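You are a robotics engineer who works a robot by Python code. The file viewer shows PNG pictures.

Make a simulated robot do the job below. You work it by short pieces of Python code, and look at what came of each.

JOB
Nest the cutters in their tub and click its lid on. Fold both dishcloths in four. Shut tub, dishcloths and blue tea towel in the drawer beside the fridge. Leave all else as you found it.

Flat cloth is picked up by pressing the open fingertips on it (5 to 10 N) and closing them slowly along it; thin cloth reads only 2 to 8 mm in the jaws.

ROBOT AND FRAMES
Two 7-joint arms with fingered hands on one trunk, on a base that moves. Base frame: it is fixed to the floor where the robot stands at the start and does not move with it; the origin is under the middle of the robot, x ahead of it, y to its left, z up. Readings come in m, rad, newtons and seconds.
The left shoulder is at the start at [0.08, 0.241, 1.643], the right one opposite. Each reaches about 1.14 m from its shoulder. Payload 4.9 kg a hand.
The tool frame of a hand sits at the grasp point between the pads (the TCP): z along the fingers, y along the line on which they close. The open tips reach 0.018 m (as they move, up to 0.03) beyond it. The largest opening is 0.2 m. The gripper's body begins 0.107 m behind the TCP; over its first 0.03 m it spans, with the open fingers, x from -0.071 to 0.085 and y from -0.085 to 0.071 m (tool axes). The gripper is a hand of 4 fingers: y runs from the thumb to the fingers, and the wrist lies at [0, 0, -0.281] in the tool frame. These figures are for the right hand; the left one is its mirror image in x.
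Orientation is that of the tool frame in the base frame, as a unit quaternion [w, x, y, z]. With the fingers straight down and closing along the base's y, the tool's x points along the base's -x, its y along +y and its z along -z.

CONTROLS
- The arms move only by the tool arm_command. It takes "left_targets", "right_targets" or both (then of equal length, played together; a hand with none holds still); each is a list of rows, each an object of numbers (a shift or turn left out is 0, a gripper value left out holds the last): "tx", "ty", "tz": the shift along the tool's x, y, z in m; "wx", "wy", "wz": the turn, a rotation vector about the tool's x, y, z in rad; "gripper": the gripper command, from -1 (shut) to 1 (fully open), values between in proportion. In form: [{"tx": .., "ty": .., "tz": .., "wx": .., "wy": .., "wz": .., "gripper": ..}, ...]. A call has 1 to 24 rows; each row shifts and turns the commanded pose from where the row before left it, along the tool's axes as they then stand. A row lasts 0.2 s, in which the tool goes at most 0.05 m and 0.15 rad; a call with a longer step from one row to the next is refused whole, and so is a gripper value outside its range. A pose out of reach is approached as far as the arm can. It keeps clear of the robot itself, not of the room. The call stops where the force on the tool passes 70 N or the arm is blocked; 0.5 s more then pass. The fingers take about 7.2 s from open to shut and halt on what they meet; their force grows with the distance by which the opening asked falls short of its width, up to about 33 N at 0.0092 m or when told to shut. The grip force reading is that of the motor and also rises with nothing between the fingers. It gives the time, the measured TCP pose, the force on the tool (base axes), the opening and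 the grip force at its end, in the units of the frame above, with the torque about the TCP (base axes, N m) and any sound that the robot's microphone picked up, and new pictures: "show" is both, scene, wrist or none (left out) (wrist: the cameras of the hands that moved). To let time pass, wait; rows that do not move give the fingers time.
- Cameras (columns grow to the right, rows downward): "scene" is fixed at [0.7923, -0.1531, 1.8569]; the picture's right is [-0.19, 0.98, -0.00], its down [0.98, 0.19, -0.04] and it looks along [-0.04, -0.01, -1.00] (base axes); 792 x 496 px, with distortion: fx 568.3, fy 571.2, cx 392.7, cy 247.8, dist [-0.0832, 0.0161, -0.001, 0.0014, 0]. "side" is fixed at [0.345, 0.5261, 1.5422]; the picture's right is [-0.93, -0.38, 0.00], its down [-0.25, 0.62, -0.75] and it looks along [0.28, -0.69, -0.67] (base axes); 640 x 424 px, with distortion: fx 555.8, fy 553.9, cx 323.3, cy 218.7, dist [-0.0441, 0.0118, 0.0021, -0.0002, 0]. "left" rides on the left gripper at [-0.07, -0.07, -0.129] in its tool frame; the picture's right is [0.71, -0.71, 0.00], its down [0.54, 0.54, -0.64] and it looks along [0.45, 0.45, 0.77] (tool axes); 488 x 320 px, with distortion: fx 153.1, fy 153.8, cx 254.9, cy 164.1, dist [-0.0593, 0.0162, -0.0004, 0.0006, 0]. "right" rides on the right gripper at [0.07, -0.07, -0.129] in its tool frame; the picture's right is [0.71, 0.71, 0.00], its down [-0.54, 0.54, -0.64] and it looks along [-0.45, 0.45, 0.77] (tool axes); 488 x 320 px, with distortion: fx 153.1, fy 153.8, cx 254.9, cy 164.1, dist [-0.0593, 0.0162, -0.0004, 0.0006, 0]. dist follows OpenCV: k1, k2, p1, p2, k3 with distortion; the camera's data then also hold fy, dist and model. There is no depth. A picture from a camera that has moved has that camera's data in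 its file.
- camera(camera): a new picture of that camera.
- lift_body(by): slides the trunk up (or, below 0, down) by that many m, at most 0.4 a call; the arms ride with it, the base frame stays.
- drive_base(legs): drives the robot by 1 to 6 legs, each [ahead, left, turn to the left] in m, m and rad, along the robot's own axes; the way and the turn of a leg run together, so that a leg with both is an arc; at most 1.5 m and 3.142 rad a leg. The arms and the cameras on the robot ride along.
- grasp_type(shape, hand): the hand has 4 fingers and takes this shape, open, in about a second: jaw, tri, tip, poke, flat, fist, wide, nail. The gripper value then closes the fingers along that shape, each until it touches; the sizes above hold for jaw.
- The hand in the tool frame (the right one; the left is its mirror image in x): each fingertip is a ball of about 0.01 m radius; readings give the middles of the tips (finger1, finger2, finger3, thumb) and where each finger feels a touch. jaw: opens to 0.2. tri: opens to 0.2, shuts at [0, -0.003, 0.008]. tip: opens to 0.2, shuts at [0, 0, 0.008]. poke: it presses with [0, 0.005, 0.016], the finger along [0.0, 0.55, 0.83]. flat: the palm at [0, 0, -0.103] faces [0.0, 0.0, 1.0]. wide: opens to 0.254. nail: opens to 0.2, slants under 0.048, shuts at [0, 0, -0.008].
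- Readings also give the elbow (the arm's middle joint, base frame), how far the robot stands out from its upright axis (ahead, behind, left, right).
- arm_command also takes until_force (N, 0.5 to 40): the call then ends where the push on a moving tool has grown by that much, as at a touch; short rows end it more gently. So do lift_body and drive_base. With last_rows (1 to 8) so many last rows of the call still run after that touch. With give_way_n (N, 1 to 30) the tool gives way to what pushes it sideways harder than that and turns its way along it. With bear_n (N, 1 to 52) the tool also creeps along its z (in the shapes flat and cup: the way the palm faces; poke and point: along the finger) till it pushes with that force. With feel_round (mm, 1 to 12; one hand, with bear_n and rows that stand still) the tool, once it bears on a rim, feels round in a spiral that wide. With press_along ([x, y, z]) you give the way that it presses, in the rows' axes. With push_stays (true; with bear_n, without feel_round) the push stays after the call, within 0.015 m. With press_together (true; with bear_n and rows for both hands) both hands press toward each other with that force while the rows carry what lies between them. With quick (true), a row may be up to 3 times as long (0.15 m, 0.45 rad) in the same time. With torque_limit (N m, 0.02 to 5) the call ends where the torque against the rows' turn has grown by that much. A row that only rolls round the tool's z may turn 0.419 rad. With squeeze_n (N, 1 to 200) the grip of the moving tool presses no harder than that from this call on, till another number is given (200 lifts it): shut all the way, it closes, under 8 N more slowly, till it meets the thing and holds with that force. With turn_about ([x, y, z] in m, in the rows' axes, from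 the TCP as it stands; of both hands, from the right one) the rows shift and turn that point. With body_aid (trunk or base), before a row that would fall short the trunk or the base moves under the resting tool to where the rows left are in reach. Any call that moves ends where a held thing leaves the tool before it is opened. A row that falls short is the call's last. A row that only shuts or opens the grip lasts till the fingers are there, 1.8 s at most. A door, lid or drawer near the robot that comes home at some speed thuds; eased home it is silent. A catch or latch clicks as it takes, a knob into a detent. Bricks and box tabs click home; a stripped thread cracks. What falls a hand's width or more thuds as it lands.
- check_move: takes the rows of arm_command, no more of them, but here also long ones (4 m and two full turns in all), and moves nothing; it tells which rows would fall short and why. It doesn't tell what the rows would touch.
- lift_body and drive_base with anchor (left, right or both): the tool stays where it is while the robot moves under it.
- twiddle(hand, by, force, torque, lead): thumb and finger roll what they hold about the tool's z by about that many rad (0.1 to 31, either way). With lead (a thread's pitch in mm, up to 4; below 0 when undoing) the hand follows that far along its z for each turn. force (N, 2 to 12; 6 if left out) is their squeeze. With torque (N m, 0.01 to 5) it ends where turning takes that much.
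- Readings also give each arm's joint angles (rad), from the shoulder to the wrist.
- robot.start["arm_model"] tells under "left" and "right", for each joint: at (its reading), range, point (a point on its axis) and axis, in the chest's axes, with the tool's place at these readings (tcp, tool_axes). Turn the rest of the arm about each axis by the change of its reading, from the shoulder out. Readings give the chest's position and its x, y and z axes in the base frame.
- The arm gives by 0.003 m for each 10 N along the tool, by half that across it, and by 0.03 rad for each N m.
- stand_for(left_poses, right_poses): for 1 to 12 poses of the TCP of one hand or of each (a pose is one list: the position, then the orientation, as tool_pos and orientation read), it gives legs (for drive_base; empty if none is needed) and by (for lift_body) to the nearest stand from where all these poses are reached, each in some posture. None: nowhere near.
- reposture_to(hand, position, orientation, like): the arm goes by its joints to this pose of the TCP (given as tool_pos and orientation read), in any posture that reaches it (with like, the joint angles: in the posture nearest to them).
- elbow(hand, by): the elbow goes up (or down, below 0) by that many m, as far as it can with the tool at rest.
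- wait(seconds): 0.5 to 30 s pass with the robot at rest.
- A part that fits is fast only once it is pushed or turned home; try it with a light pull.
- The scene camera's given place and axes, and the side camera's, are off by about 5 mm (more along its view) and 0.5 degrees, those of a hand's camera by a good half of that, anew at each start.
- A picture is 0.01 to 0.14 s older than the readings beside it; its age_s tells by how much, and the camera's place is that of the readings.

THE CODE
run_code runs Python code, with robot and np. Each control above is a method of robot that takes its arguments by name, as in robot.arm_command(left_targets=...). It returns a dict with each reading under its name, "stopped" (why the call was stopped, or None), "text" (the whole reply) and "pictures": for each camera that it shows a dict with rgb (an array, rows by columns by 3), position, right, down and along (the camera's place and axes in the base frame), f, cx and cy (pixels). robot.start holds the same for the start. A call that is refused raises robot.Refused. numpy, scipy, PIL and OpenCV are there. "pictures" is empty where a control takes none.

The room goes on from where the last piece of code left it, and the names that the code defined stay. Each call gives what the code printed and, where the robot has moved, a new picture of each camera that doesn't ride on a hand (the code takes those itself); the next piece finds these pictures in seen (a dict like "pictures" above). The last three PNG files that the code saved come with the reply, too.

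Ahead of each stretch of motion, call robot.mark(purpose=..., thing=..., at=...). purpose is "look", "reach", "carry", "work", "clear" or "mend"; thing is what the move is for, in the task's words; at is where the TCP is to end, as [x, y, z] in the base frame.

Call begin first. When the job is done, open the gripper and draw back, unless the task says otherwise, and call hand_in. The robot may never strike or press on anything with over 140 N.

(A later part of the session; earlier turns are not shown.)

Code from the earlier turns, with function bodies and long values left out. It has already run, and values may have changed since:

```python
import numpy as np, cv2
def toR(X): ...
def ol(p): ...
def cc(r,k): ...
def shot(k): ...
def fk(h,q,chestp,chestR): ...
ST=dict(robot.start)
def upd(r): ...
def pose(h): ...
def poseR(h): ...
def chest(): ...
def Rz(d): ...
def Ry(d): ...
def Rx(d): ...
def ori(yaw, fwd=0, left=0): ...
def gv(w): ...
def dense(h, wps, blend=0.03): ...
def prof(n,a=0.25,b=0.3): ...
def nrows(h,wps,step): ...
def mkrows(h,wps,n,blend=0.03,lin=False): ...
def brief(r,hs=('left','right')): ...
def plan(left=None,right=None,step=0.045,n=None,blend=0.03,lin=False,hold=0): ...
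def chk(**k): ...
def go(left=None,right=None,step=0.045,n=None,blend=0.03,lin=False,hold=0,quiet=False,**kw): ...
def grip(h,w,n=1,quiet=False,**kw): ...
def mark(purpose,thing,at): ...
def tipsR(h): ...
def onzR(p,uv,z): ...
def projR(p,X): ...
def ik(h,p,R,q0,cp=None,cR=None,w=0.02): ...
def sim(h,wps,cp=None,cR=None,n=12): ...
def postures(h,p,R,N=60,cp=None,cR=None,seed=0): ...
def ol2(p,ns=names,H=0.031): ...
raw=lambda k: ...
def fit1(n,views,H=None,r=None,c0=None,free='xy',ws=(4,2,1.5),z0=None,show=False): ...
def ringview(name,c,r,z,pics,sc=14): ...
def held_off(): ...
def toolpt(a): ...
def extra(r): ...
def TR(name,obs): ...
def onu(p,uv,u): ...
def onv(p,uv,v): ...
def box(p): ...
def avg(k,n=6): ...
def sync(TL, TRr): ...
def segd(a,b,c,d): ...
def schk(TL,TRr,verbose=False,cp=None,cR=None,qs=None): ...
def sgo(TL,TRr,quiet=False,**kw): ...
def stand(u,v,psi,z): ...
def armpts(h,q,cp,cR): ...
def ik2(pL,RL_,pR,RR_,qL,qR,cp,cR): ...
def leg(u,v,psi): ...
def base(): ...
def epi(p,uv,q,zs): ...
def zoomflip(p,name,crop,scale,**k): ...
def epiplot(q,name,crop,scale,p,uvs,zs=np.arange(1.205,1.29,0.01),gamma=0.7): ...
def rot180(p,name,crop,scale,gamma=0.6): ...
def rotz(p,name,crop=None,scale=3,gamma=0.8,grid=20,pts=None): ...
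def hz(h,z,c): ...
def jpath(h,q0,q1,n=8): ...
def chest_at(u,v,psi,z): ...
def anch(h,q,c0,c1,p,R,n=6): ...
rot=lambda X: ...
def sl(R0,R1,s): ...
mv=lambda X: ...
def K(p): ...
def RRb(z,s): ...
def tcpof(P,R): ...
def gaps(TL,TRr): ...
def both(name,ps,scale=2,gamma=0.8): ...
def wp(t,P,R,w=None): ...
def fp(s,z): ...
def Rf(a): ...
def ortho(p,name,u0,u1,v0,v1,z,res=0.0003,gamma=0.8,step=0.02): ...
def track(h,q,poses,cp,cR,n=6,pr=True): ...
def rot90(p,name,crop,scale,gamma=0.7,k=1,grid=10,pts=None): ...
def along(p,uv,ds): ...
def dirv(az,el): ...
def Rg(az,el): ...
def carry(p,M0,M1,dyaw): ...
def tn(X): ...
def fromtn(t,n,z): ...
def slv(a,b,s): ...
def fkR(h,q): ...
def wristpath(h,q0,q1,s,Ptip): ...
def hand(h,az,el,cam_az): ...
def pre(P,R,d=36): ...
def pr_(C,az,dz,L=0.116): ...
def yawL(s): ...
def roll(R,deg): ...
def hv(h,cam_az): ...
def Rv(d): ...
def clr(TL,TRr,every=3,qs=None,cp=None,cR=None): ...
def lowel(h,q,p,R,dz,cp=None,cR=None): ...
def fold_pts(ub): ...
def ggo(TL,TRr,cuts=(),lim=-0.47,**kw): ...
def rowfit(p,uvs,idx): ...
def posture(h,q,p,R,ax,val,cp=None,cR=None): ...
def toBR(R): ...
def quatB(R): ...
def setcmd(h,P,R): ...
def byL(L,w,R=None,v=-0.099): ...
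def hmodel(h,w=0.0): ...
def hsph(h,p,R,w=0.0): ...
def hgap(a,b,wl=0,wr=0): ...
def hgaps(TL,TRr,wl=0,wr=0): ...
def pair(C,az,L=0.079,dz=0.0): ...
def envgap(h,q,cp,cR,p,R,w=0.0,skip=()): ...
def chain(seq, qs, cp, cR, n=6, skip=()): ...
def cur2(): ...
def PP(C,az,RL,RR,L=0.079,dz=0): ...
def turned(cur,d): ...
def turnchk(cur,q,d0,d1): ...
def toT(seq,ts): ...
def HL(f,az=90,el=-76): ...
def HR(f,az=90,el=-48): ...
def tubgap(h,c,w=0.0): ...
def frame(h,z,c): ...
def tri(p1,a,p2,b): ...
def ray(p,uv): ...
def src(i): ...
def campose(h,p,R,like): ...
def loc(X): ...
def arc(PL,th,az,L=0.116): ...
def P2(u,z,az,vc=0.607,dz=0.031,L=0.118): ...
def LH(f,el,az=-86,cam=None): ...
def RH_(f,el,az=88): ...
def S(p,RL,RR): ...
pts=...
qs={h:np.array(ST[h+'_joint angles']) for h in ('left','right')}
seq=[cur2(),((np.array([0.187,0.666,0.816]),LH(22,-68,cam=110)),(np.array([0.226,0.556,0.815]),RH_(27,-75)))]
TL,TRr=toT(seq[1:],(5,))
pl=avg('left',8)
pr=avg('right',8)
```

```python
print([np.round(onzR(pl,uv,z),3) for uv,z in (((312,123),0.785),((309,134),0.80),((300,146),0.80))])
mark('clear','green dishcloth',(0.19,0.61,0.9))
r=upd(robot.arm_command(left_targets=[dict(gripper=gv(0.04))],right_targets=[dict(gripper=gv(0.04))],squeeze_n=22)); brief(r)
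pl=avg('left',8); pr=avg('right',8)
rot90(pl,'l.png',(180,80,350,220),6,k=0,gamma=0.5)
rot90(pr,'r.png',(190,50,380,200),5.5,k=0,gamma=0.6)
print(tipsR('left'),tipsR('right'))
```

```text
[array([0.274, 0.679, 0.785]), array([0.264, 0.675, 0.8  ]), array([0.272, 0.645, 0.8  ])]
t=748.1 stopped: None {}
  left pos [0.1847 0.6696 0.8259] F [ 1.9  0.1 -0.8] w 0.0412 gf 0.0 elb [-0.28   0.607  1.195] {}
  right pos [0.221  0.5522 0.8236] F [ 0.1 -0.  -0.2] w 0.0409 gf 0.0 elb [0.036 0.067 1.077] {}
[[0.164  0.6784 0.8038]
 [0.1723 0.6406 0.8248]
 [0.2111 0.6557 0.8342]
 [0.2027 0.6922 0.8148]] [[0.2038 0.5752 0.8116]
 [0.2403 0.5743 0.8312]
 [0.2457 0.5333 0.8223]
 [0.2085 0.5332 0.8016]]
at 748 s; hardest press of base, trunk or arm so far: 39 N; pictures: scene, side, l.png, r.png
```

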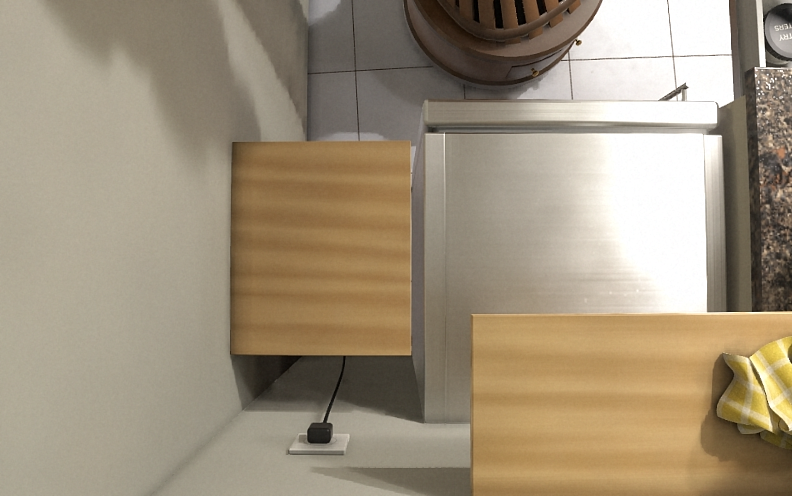

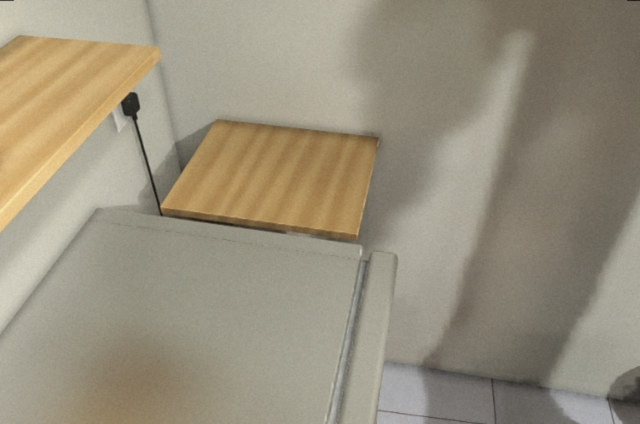

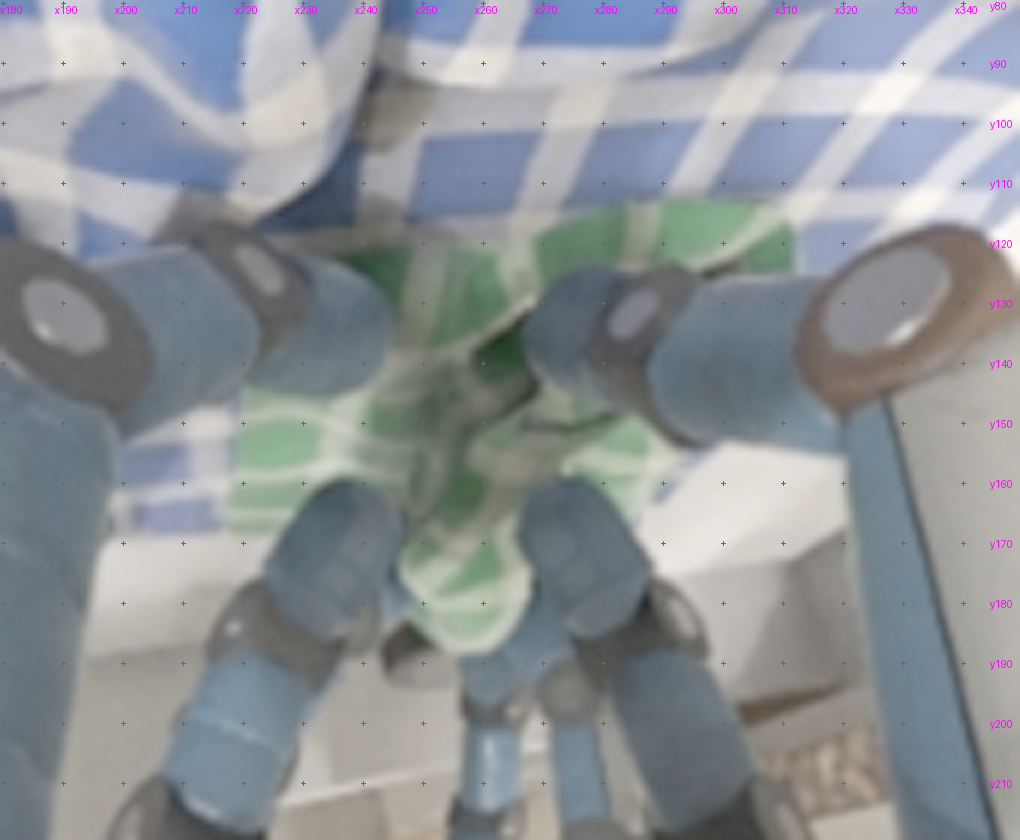

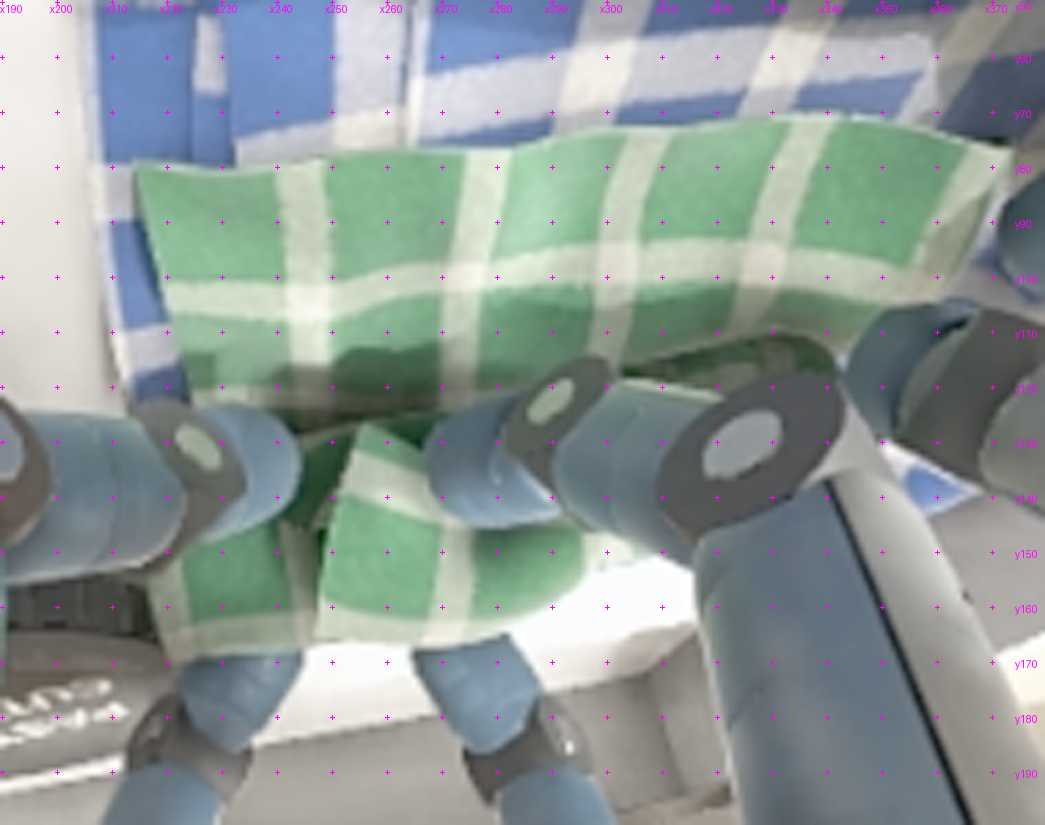

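```python
qs={h:np.array(ST[h+'_joint angles']) for h in ('left','right')}
seq=[cur2(),((np.array([0.168,0.664,0.818]),LH(6,-72,cam=110)),(np.array([0.197,0.553,0.817]),RH_(9,-75))),
     ((np.array([0.135,0.662,0.822]),LH(-8,-74,cam=110)),(np.array([0.152,0.553,0.817]),RH_(-6,-75))),
     ((np.array([0.132,0.675,0.885]),LH(-10,-72,cam=110)),(np.array([0.145,0.54,0.885]),RH_(-8,-72)))]
q2=chain(seq,qs,*chest(),skip=('tub',))
TL,TRr=toT(seq[1:],(5,11,16)); schk(TL,TRr); print(hgaps(TL,TRr,0.04,0.04))
for h,i in (('left',0),('right',1)):
    print(h,[envgap(h,q2[h],*chest(),tcpof(*s[i]),s[i][1],0.04,skip=('tub',))[0] for s in seq],[tubgap(h,s[i],0.04) for s in seq])
    for s in seq[1:3]:
        a=(0.01+0.02); R_=s[i][1]; print(np.round([tcpof(*s[i])+R_@np.array(t) for t in ([a,0,.008],[0,a,.008],[-a,0,.008],[0,-a,.008])],3).tolist())
```

```text
[0.21 0.61 0.82] hg 0.043 | l [ 1.2  0.9 -1.7  1.4  1.5 -1.1 -2.6] e0.00 el[-0.28  0.61  1.19] (0.021, 'dside2') | r [-1.2  0.4  0.4  1.3 -0.6 -1.3  0.6] e0.00 el[0.03 0.07 1.08] (0.009, 'dfront')
[0.18 0.61 0.82] hg 0.036 | l [ 1.1  1.  -1.8  1.4  1.4 -1.3 -2.3] e0.00 el[-0.24  0.64  1.23] (0.025, 'dside2') | r [-1.2  0.4  0.5  1.4 -0.3 -1.4  0.5] e0.00 el[0.04 0.08 1.08] (0.013, 'dfront')
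[0.14 0.61 0.82] hg 0.031 | l [ 1.   1.1 -1.8  1.4  1.3 -1.4 -2.2] e0.00 el[-0.21  0.66  1.25] (0.03, 'dside2') | r [-1.1  0.4  0.6  1.4 -0.  -1.5  0.5] e0.00 el[0.04 0.09 1.08] (0.047, 'dfront')
[0.14 0.61 0.88] hg 0.036 | l [ 1.   1.1 -1.8  1.4  1.4 -1.5 -2.1] e0.00 el[-0.21  0.67  1.28] (0.034, 'dside2') | r [-1.2  0.4  0.6  1.6  0.  -1.6  0.5] e0.00 el[0.04 0.07 1.08] (0.06, 'dfront')
left 16 max step 0.019 0.074
right 16 max step 0.021 0.083
min hand gap 0.142
['every row is in reach']
[0.023, 0.022, 0.021, 0.02, 0.018, 0.016, 0.015, 0.013, 0.012, 0.012, 0.012, 0.016, 0.023, 0.032, 0.04, 0.043]
left [(0.014, 'dside2'), (0.018, 'dside2'), (0.021, 'dside2'), (0.042, 'dfront')] [0.137, 0.137, 0.145, 0.176]
[[0.194, 0.653, 0.828], [0.154, 0.639, 0.828], [0.141, 0.677, 0.814], [0.181, 0.691, 0.814]]
[[0.163, 0.651, 0.825], [0.124, 0.637, 0.834], [0.108, 0.675, 0.825], [0.147, 0.689, 0.816]]
right [(0.009, 'dfront'), (0.043, 'dfront'), (0.053, 'dfront'), (0.059, 'dfront')] [0.006, 0.012, 0.033, 0.076]
[[0.175, 0.573, 0.822], [0.217, 0.573, 0.829], [0.218, 0.532, 0.818], [0.176, 0.532, 0.811]]
[[0.132, 0.573, 0.827], [0.174, 0.573, 0.823], [0.173, 0.532, 0.812], [0.131, 0.532, 0.816]]
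at 748 s; hardest press of base, trunk or arm so far: 39 N; pictures: scene, side
```

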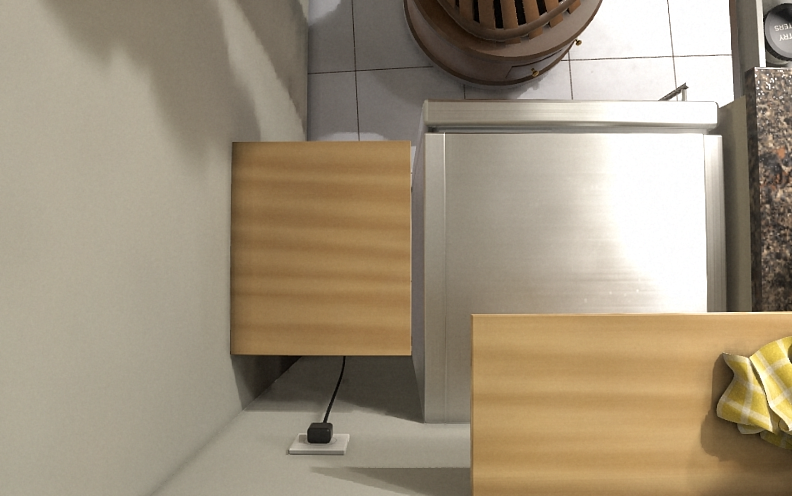

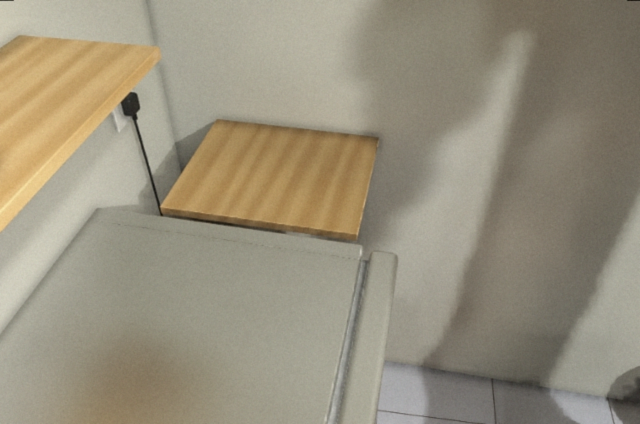

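```python
seq=[cur2(),((np.array([0.168,0.664,0.815]),LH(6,-72,cam=110)),(np.array([0.197,0.552,0.812]),RH_(9,-75))),
     ((np.array([0.137,0.663,0.820]),LH(-8,-73,cam=110)),(np.array([0.155,0.551,0.814]),RH_(-6,-74)))]
TL,TRr=toT(seq[1:],(5,11)); print(min(hgaps(TL,TRr,0.04,0.04)))
mark('work','green dishcloth',TRr[-1][1])
r=ggo(TL,TRr)
pl=avg('left',8); pr=avg('right',8)
rot90(pl,'l.png',(190,90,360,230),6,k=0,gamma=0.5)
rot90(pr,'r.png',(180,90,380,240),5.2,k=0,gamma=0.6)
```

```text
0.017
t=750.8 stopped: None {}
  left pos [0.1358 0.6683 0.8296] F [ 1.9 -2.  -2.1] w 0.0412 gf 0.1 elb [-0.212  0.652  1.249] {}
  right pos [0.1557 0.5474 0.8257] F [ 0.8 -0.1 -0.3] w 0.0407 gf 0.0 elb [0.048 0.071 1.078] {}
at 751 s; hardest press of base, trunk or arm so far: 39 N; pictures: scene, side, l.png, r.png
```

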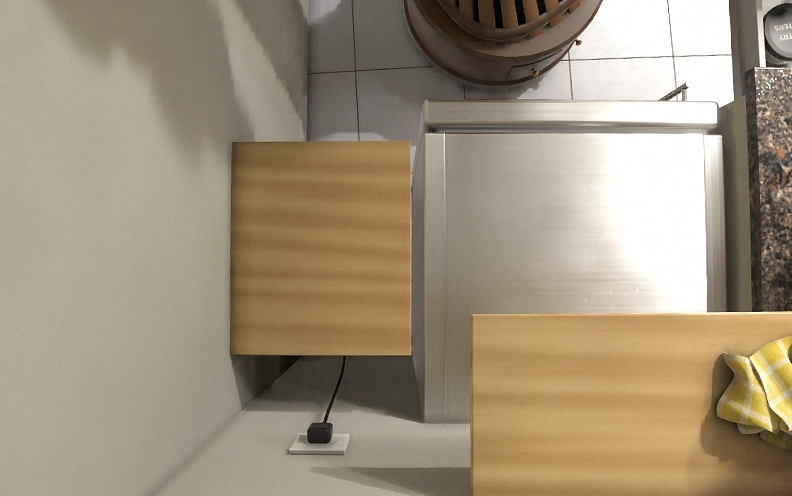

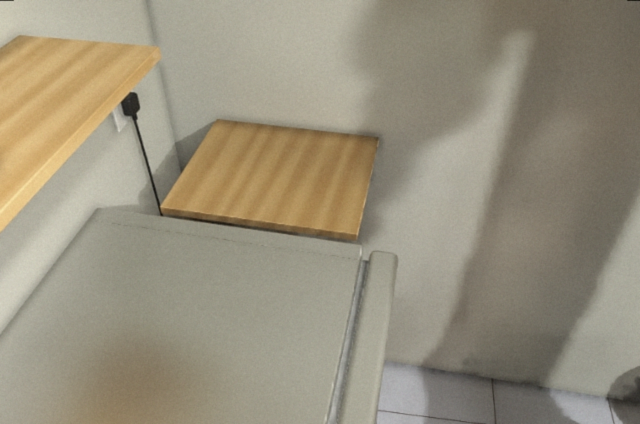

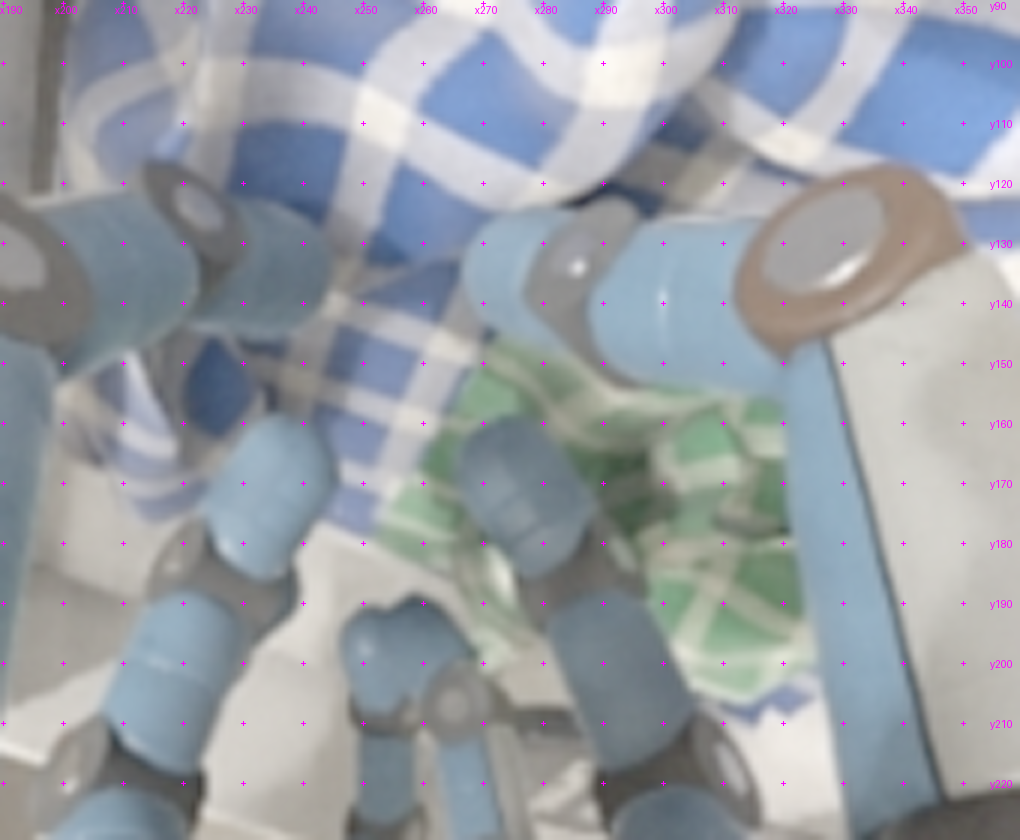

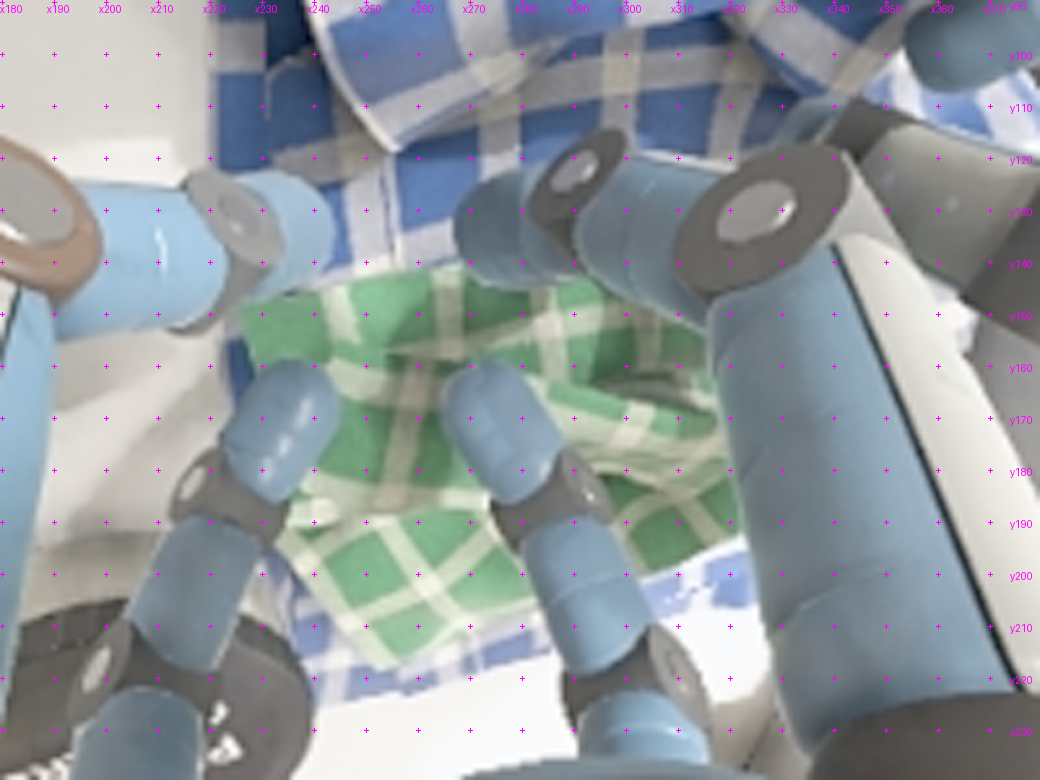

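```python
qs={h:np.array(ST[h+'_joint angles']) for h in ('left','right')}
seq=[cur2(),((np.array([0.14,0.67,0.865]),LH(-6,-72,cam=120)),(np.array([0.155,0.54,0.865]),RH_(-4,-72))),
     ((np.array([0.20,0.71,0.93]),LH(0,-70,cam=150)),(np.array([0.19,0.50,0.925]),RH_(0,-66)))]
q2=chain(seq,qs,*chest(),skip=('tub',))
TL,TRr=toT(seq[1:],(4,11)); schk(TL,TRr); print(min(hgaps(TL,TRr,0.04,0.04)))
mark('clear','green dishcloth',TRr[-1][1])
r=ggo(TL,TRr)
pl=avg('left',10); pr=avg('right',10)
rot90(pl,'l.png',(200,50,370,190),6,k=0,gamma=0.7)
rot90(pr,'r.png',(220,50,390,190),6,k=0,gamma=0.7)
```

```text
[0.14 0.61 0.82] hg 0.038 | l [ 1.   1.  -1.8  1.4  1.4 -1.4 -2.2] e0.00 el[-0.21  0.66  1.25] (0.028, 'dside2') | r [-1.1  0.4  0.5  1.4 -0.  -1.5  0.5] e0.00 el[0.05 0.08 1.08] (0.062, 'dfront')
[0.15 0.6  0.86] hg 0.041 | l [ 1.1  1.1 -1.8  1.4  1.4 -1.5 -2. ] e0.00 el[-0.22  0.67  1.26] (0.028, 'dside2') | r [-1.2  0.3  0.5  1.6 -0.  -1.6  0.5] e0.00 el[0.04 0.06 1.07] (0.064, 'dfront')
[0.2  0.6  0.93] hg 0.070 | l [ 1.   1.1 -1.6  1.3  1.5 -1.5 -1.6] e0.00 el[-0.19  0.68  1.28] (0.054, 'dside2') | r [-1.2  0.2  0.5  1.8  0.  -1.6  0.5] e0.00 el[0.05 0.01 1.05] (0.077, 'dfront')
left 11 max step 0.018 0.098
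right 11 max step 0.017 0.024
min hand gap 0.152
['every row is in reach']
0.021
t=753.3 stopped: None {}
  left pos [0.2004 0.7127 0.9401] F [-0.7  0.3 -0.8] w 0.0412 gf 0.1 elb [-0.193  0.673  1.287] {}
  right pos [0.1906 0.496  0.9349] F [-0.8  0.1  0.3] w 0.0407 gf 0.1 elb [0.058 0.01  1.054] {}
at 753 s; hardest press of base, trunk or arm so far: 39 N; pictures: scene, side, l.png, r.png
```

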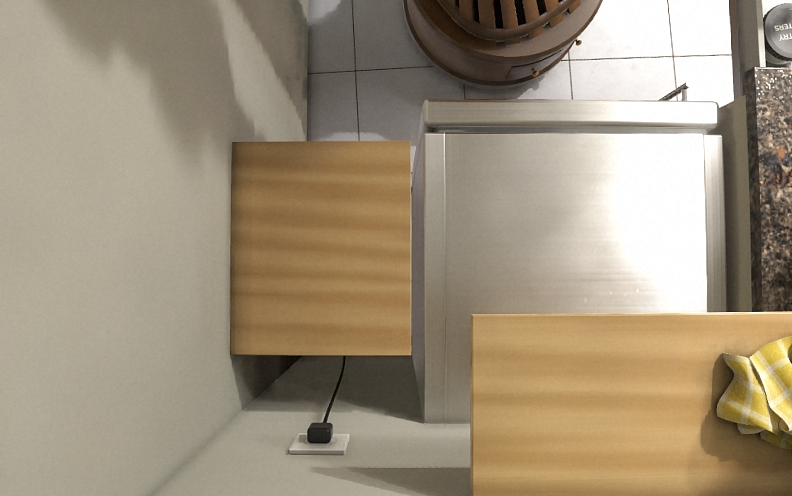

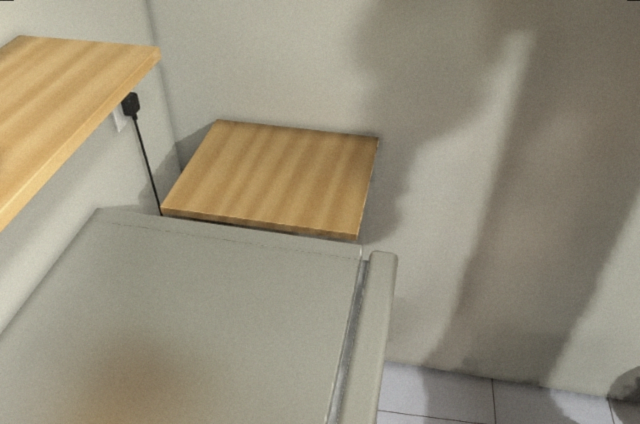

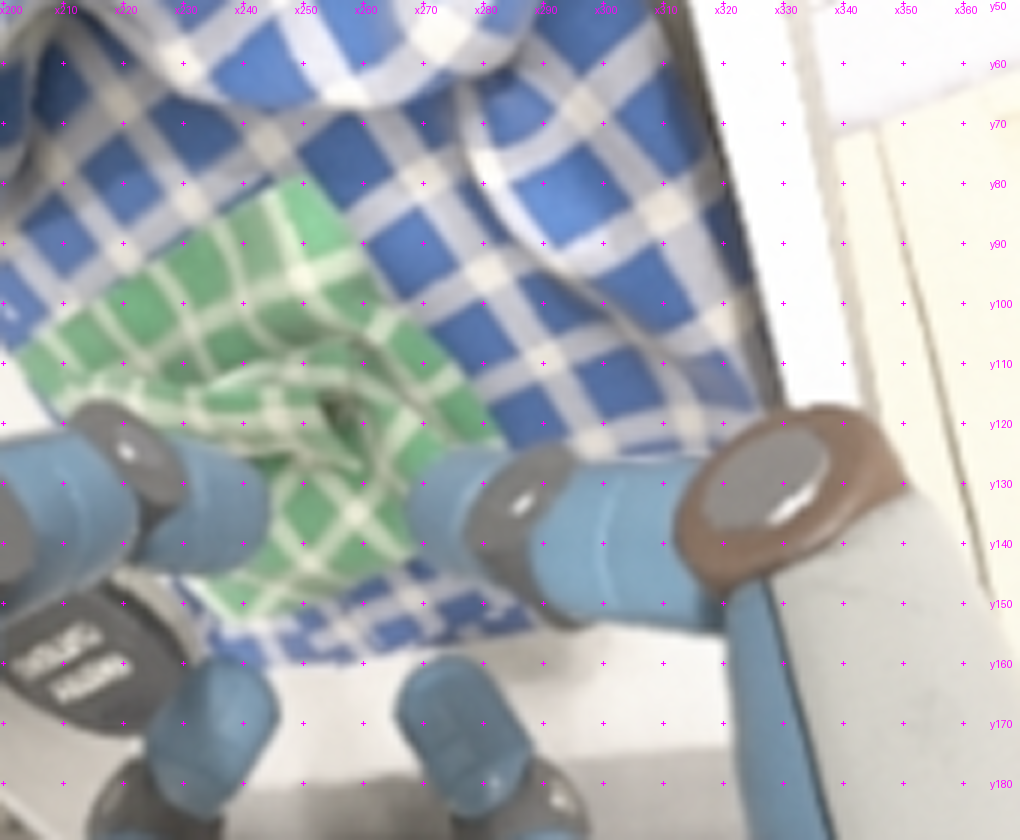

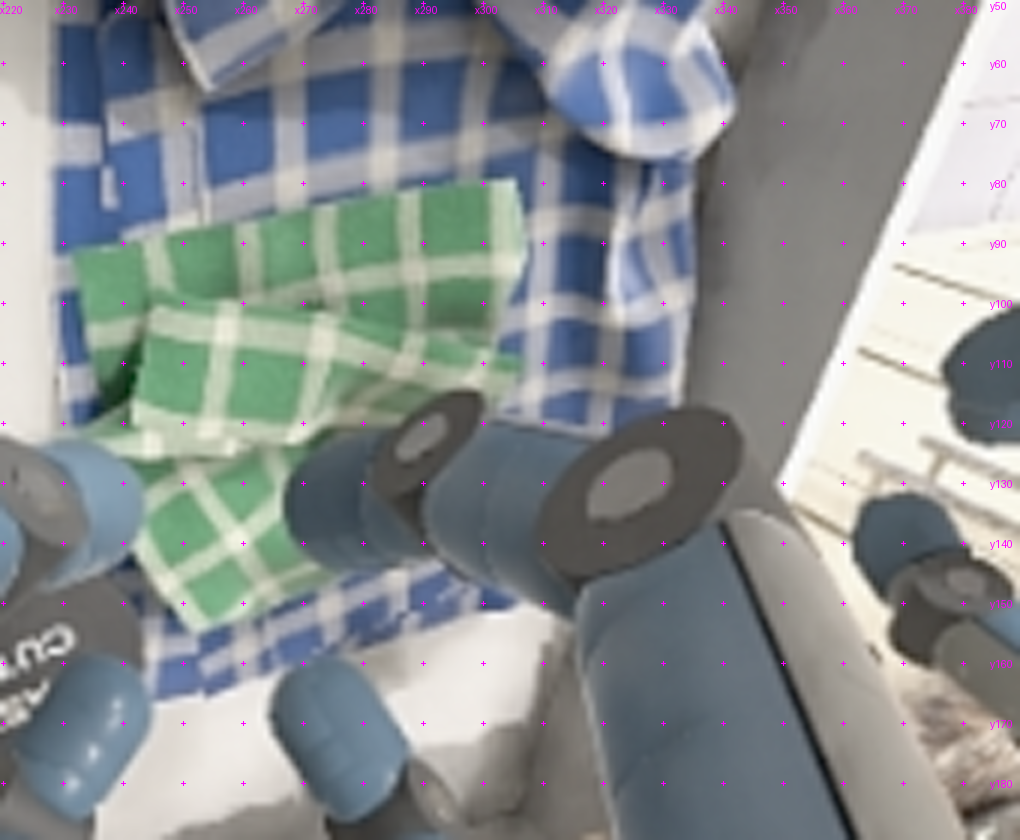

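```python
rot90(pl,'l.png',(195,72,290,158),11,k=0,gamma=0.85,grid=5)
rot90(pr,'r.png',(225,75,315,158),11,k=0,gamma=0.85,grid=5)
print(toR(pl['position']),toR(pr['position']))
```

```text
[0.1124 0.7991 1.0428] [0.0934 0.4462 1.051 ]
at 753 s; hardest press of base, trunk or arm so far: 39 N; pictures: l.png, r.png
```

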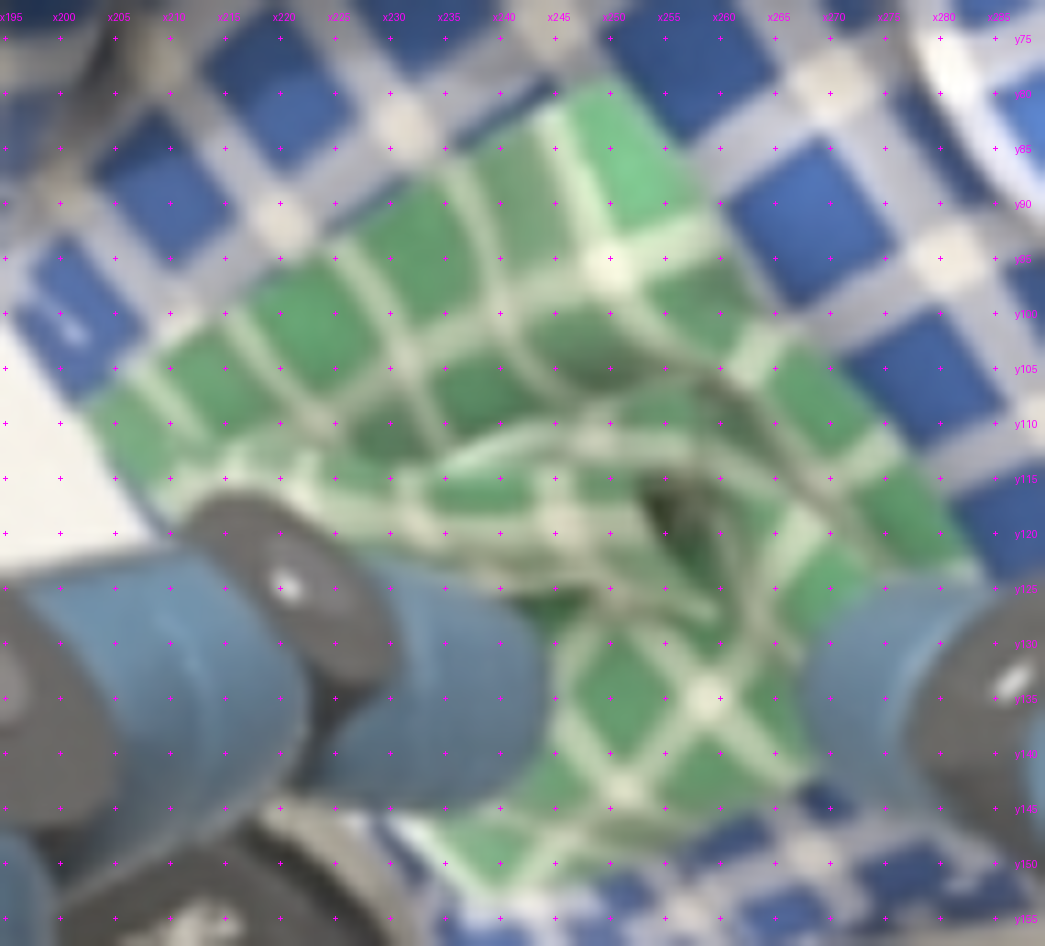

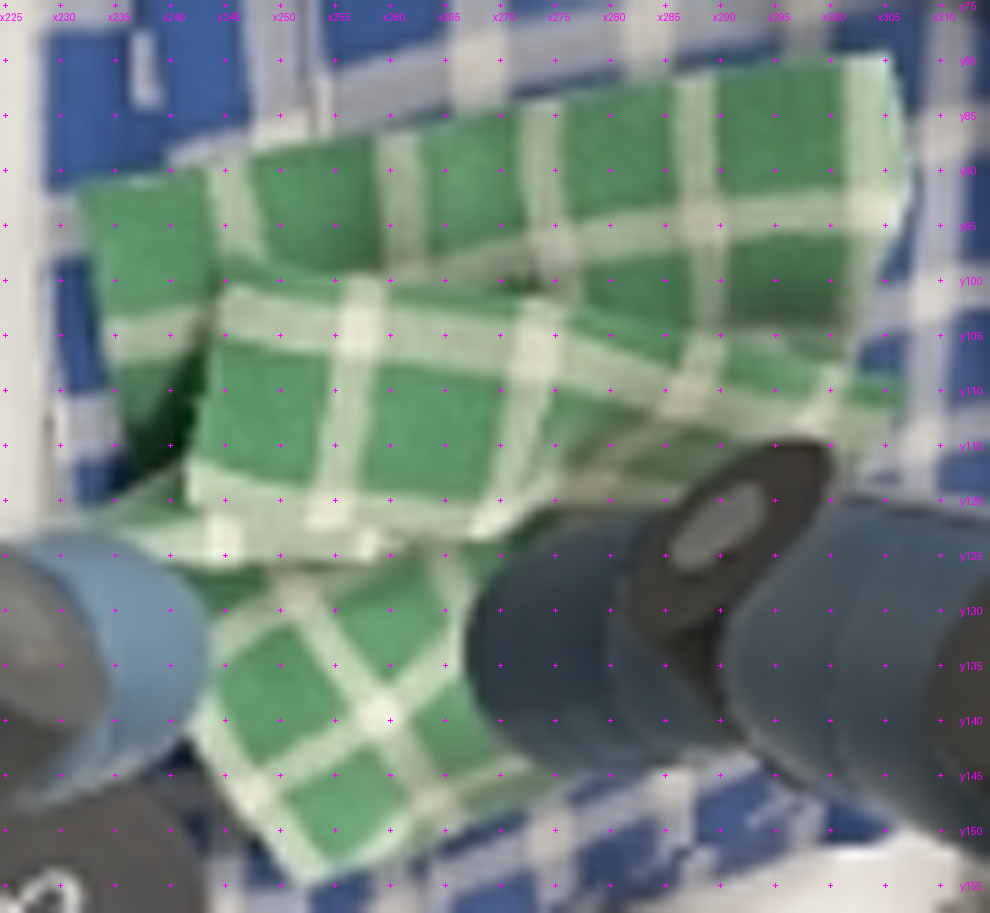

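```python
print('far corner',tri(pl,(239,153),pr,(252,155)),'bot crease',tri(pl,(245,81),pr,(303,79.5)),'C',tri(pl,(202,109),pr,(232,91)))
for n,uv in (('k10c1',(244,103)),('k9c1',(257,104)),('k8c1',(273,106)),('k7c?',(287,110)),('k6c?',(299,113)),('D',(241.5,120)),('k9c0',(254,121)),('k8c0',(269,122)),('k7c0',(279,118)),('o k1c0',(245,124)),('o k2c0',(258,124)),('top x',(259,139.5)),('top x2',(251,129))):
    print(n,[(np.round(onzR(pr,uv,z),3).tolist(),np.round(np.ravel(projR(pl,onzR(pr,uv,z)))).astype(int).tolist()) for z in (0.79,0.80,0.81,0.82,0.83)])
```

```text
far corner (array([0.3017, 0.5512, 0.7937]), 0.0006) bot crease (array([0.1578, 0.6625, 0.7889]), 0.0027) C (array([0.1688, 0.5235, 0.7738]), 0.0038)
k10c1 [([0.185, 0.539, 0.79], [207, 116]), ([0.182, 0.535, 0.8], [203, 118]), ([0.178, 0.532, 0.81], [198, 119]), ([0.175, 0.528, 0.82], [194, 121]), ([0.171, 0.525, 0.83], [189, 123])]
k9c1 [([0.19, 0.564, 0.79], [216, 114]), ([0.187, 0.56, 0.8], [212, 116]), ([0.183, 0.555, 0.81], [207, 118]), ([0.179, 0.551, 0.82], [202, 120]), ([0.175, 0.546, 0.83], [197, 122])]
k8c1 [([0.199, 0.599, 0.79], [230, 113]), ([0.195, 0.593, 0.8], [225, 115]), ([0.191, 0.587, 0.81], [220, 116]), ([0.187, 0.581, 0.82], [214, 119]), ([0.183, 0.575, 0.83], [209, 121])]
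k7c? [([0.212, 0.633, 0.79], [247, 113]), ([0.207, 0.626, 0.8], [241, 115]), ([0.203, 0.619, 0.81], [235, 117]), ([0.198, 0.612, 0.82], [229, 119]), ([0.194, 0.605, 0.83], [223, 121])]
k6c? [([0.224, 0.666, 0.79], [264, 113]), ([0.219, 0.658, 0.8], [257, 115]), ([0.214, 0.649, 0.81], [251, 117]), ([0.209, 0.641, 0.82], [244, 119]), ([0.204, 0.632, 0.83], [237, 121])]
D [([0.216, 0.532, 0.79], [214, 128]), ([0.211, 0.529, 0.8], [210, 129]), ([0.207, 0.526, 0.81], [205, 130]), ([0.202, 0.523, 0.82], [201, 132]), ([0.197, 0.519, 0.83], [196, 133])]
k9c0 [([0.223, 0.558, 0.79], [223, 127]), ([0.218, 0.554, 0.8], [219, 128]), ([0.213, 0.55, 0.81], [214, 130]), ([0.208, 0.545, 0.82], [209, 131]), ([0.203, 0.541, 0.83], [204, 133])]
k8c0 [([0.231, 0.592, 0.79], [236, 126]), ([0.226, 0.586, 0.8], [231, 128]), ([0.221, 0.581, 0.81], [226, 129]), ([0.215, 0.575, 0.82], [221, 131]), ([0.21, 0.57, 0.83], [215, 132])]
k7c0 [([0.226, 0.615, 0.79], [244, 121]), ([0.221, 0.609, 0.8], [238, 123]), ([0.216, 0.603, 0.81], [233, 125]), ([0.211, 0.596, 0.82], [227, 126]), ([0.206, 0.59, 0.83], [221, 128])]
o k1c0 [([0.225, 0.539, 0.79], [218, 130]), ([0.22, 0.536, 0.8], [214, 131]), ([0.215, 0.532, 0.81], [210, 133]), ([0.21, 0.528, 0.82], [205, 134]), ([0.205, 0.525, 0.83], [200, 136])]
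o k2c0 [([0.231, 0.567, 0.79], [228, 129]), ([0.226, 0.562, 0.8], [223, 130]), ([0.22, 0.558, 0.81], [219, 132]), ([0.215, 0.553, 0.82], [214, 133]), ([0.21, 0.548, 0.83], [209, 135])]
top x [([0.268, 0.57, 0.79], [238, 141]), ([0.261, 0.565, 0.8], [233, 142]), ([0.254, 0.56, 0.81], [228, 143]), ([0.248, 0.556, 0.82], [223, 144]), ([0.241, 0.551, 0.83], [218, 145])]
top x2 [([0.239, 0.551, 0.79], [225, 133]), ([0.233, 0.547, 0.8], [221, 134]), ([0.227, 0.543, 0.81], [216, 136]), ([0.222, 0.539, 0.82], [212, 137]), ([0.216, 0.535, 0.83], [207, 138])]
at 753 s; hardest press of base, trunk or arm so far: 39 N; pictures: none, as the robot has not moved
```

```python
print([np.round(onzR(pl,uv,0.797),3) for uv in ((258.5,135),(251,143),(250,127),(263,127))],[np.round(onzR(pl,(259,127),z),3) for z in (0.80,0.81,0.82)])
wS=0.078; aS=(0.01+wS/2)/2**.5
RS=frame('left',dirv(166,-66),dirv(166,20))
def pushpose(Pm,R=RS,a=aS):
    e=R@np.array([-1,-1,0.])/2**.5   # camera side
    return np.array(Pm,float)+a*e-0.008*R[:,2]
dS=dirv(166,0); P0=np.array([0.232,0.595,0.0])
prof=[(-0.035,0.85),(-0.024,0.808),(-0.008,0.8035),(0.022,0.812),(0.05,0.827),(0.085,0.828)]
pts=[P0+s*dS+[0,0,z] for s,z in prof]
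RRv=frame('right',dirv(75,-58),dirv(165,10))
TL=[(t,pushpose(p),RS,wS) for t,p in zip((11,15,18,22,26,30),pts)]
TRr=[(8,(0.165,0.425,0.945),RRv)]+[(30,None,None)]
schk(TL,TRr); print(hgaps(TL,TRr,wS,0.04)); q=clr(TL,TRr,5)
for t in TL: print(np.round(t[1],3),envgap('left',q['left'],*chest(),t[1],RS,wS,skip=('tub',))[0], np.round([t[1]+RS@np.array(x) for x in ([.049,0,.008],[0,.049,.008],[-.049,0,.008],[0,-.049,.008])],3).tolist())
```

```text
[array([0.264, 0.634, 0.797]), array([0.279, 0.605, 0.797]), array([0.24 , 0.626, 0.797]), array([0.248, 0.653, 0.797])] [array([0.244, 0.647, 0.8  ]), array([0.239, 0.653, 0.81 ]), array([0.233, 0.659, 0.82 ])]
left 30 max step 0.019 0.095
right 30 max step 0.014 0.068
min hand gap 0.208
['every row is in reach']
[0.11, 0.111, 0.113, 0.115, 0.115, 0.116, 0.114, 0.102, 0.09, 0.083, 0.082, 0.084, 0.086, 0.085, 0.085, 0.086, 0.086, 0.086, 0.086, 0.085, 0.083, 0.081, 0.08, 0.079, 0.079, 0.079, 0.08, 0.082, 0.082, 0.082]
5  l [ 0.9  1.2 -1.7  1.4  1.3 -1.5 -1.2] e0.00 el [-0.14  0.67  1.29] wr [0.26 0.7  1.2 ] cam 0.46 | r [-1.2  0.   0.5  2.  -0.  -1.5  0.8] e0.00 el [ 0.07 -0.07  1.04] wr [0.15 0.31 1.19] |
10  l [ 0.6  1.1 -1.8  1.4  1.2 -1.7 -0.8] e0.00 el [-0.04  0.63  1.28] wr [0.35 0.57 1.14] cam 0.43 | r [-1.3 -0.1  0.5  2.1 -0.  -1.5  1. ] e0.00 el [ 0.08 -0.1   1.03] wr [0.13 0.28 1.18] |
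15  l [ 0.6  1.1 -1.9  1.3  1.1 -1.6 -0.8] e0.00 el [-0.04  0.62  1.26] wr [0.34 0.57 1.09] cam 0.47 | r [-1.3 -0.1  0.5  2.1 -0.  -1.5  1. ] e0.00 el [ 0.08 -0.1   1.03] wr [0.13 0.28 1.18] |
20  l [ 0.6  1.1 -1.9  1.3  1.1 -1.6 -0.8] e0.00 el [-0.06  0.63  1.26] wr [0.31 0.58 1.08] cam 0.49 | r [-1.3 -0.1  0.5  2.1 -0.  -1.5  1. ] e0.00 el [ 0.08 -0.1   1.03] wr [0.13 0.28 1.18] |
25  l [ 0.8  1.1 -1.9  1.5  1.1 -1.6 -0.8] e0.00 el [-0.1   0.65  1.27] wr [0.27 0.58 1.1 ] cam 0.49 | r [-1.3 -0.1  0.5  2.1 -0.  -1.5  1. ] e0.00 el [ 0.08 -0.1   1.03] wr [0.13 0.28 1.18] |
30  l [ 0.9  1.1 -2.   1.6  1.1 -1.6 -0.8] e0.00 el [-0.14  0.66  1.27] wr [0.23 0.59 1.11] cam 0.50 | r [-1.3 -0.1  0.5  2.1 -0.  -1.5  1. ] e0.00 el [ 0.08 -0.1   1.03] wr [0.13 0.28 1.18] |
[0.238 0.593 0.871] (0.06, 'counter') [[0.274, 0.62, 0.85], [0.258, 0.553, 0.85], [0.196, 0.568, 0.878], [0.213, 0.635, 0.878]]
[0.228 0.596 0.829] (0.05, 'counter') [[0.264, 0.623, 0.808], [0.247, 0.556, 0.808], [0.185, 0.571, 0.836], [0.202, 0.638, 0.836]]
[0.212 0.6   0.825] (0.063, 'counter') [[0.248, 0.627, 0.804], [0.231, 0.559, 0.804], [0.17, 0.575, 0.832], [0.187, 0.642, 0.832]]
[0.183 0.607 0.833] (0.077, 'dfront') [[0.219, 0.634, 0.812], [0.202, 0.567, 0.812], [0.141, 0.582, 0.84], [0.158, 0.649, 0.84]]
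[0.156 0.614 0.848] (0.049, 'dfront') [[0.192, 0.641, 0.827], [0.175, 0.573, 0.827], [0.114, 0.589, 0.855], [0.13, 0.656, 0.855]]
[0.122 0.622 0.849] (0.015, 'dfront') [[0.158, 0.649, 0.828], [0.141, 0.582, 0.828], [0.08, 0.597, 0.856], [0.096, 0.664, 0.856]]
at 753 s; hardest press of base, trunk or arm so far: 39 N; pictures: scene, side
```

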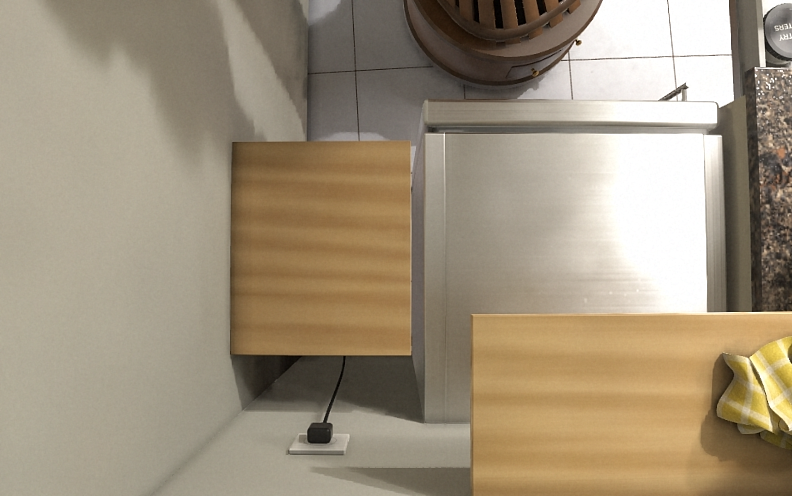

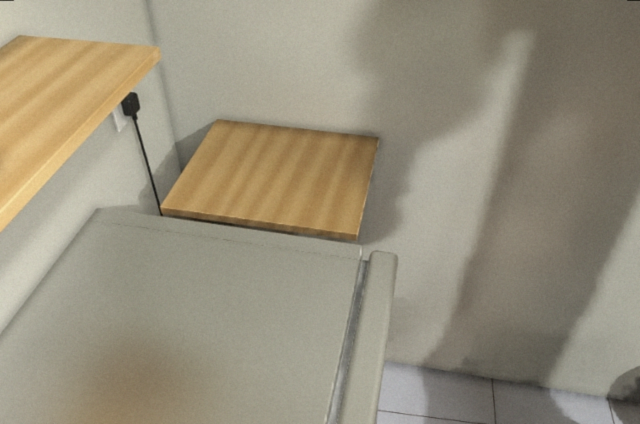

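```python
P0=np.array([0.233,0.601,0.0]); pts=[P0+s*dS+[0,0,z] for s,z in prof]
TL=[(t,pushpose(p),RS,wS) for t,p in zip((11,15,17),(pts[0],pts[1],(pts[1]+pts[2])/2-[0,0,0.001]))]
TRr=[(8,(0.175,0.455,0.935),RRv),(17,None,None)]
print(min(hgaps(TL,TRr,wS,0.04)))
mark('mend','green dishcloth',TL[-1][1])
r=ggo(TL,TRr)
pl=avg('left',8); pr=avg('right',8)
print(tipsR('left'))
rot90(pl,'l.png',(170,70,340,210),6,k=0,gamma=0.7)
rot90(pr,'r.png',(240,55,360,160),9,k=0,gamma=0.7)
```

```text
0.055
t=757.2 stopped: None {}
  left pos [0.2214 0.6039 0.8264] F [ 1.8 -1.  -0.1] w 0.0788 gf 0.0 elb [-0.045  0.619  1.258] {}
  right pos [0.175  0.4548 0.9349] F [ 1.  -1.3  0.2] w 0.0407 gf 0.1 elb [ 0.071 -0.08   1.035] {}
[[0.1795 0.5795 0.8328]
 [0.2401 0.5643 0.8052]
 [0.2572 0.6306 0.8044]
 [0.1966 0.645  0.8324]]
at 757 s; hardest press of base, trunk or arm so far: 39 N; pictures: scene, side, l.png, r.png
```

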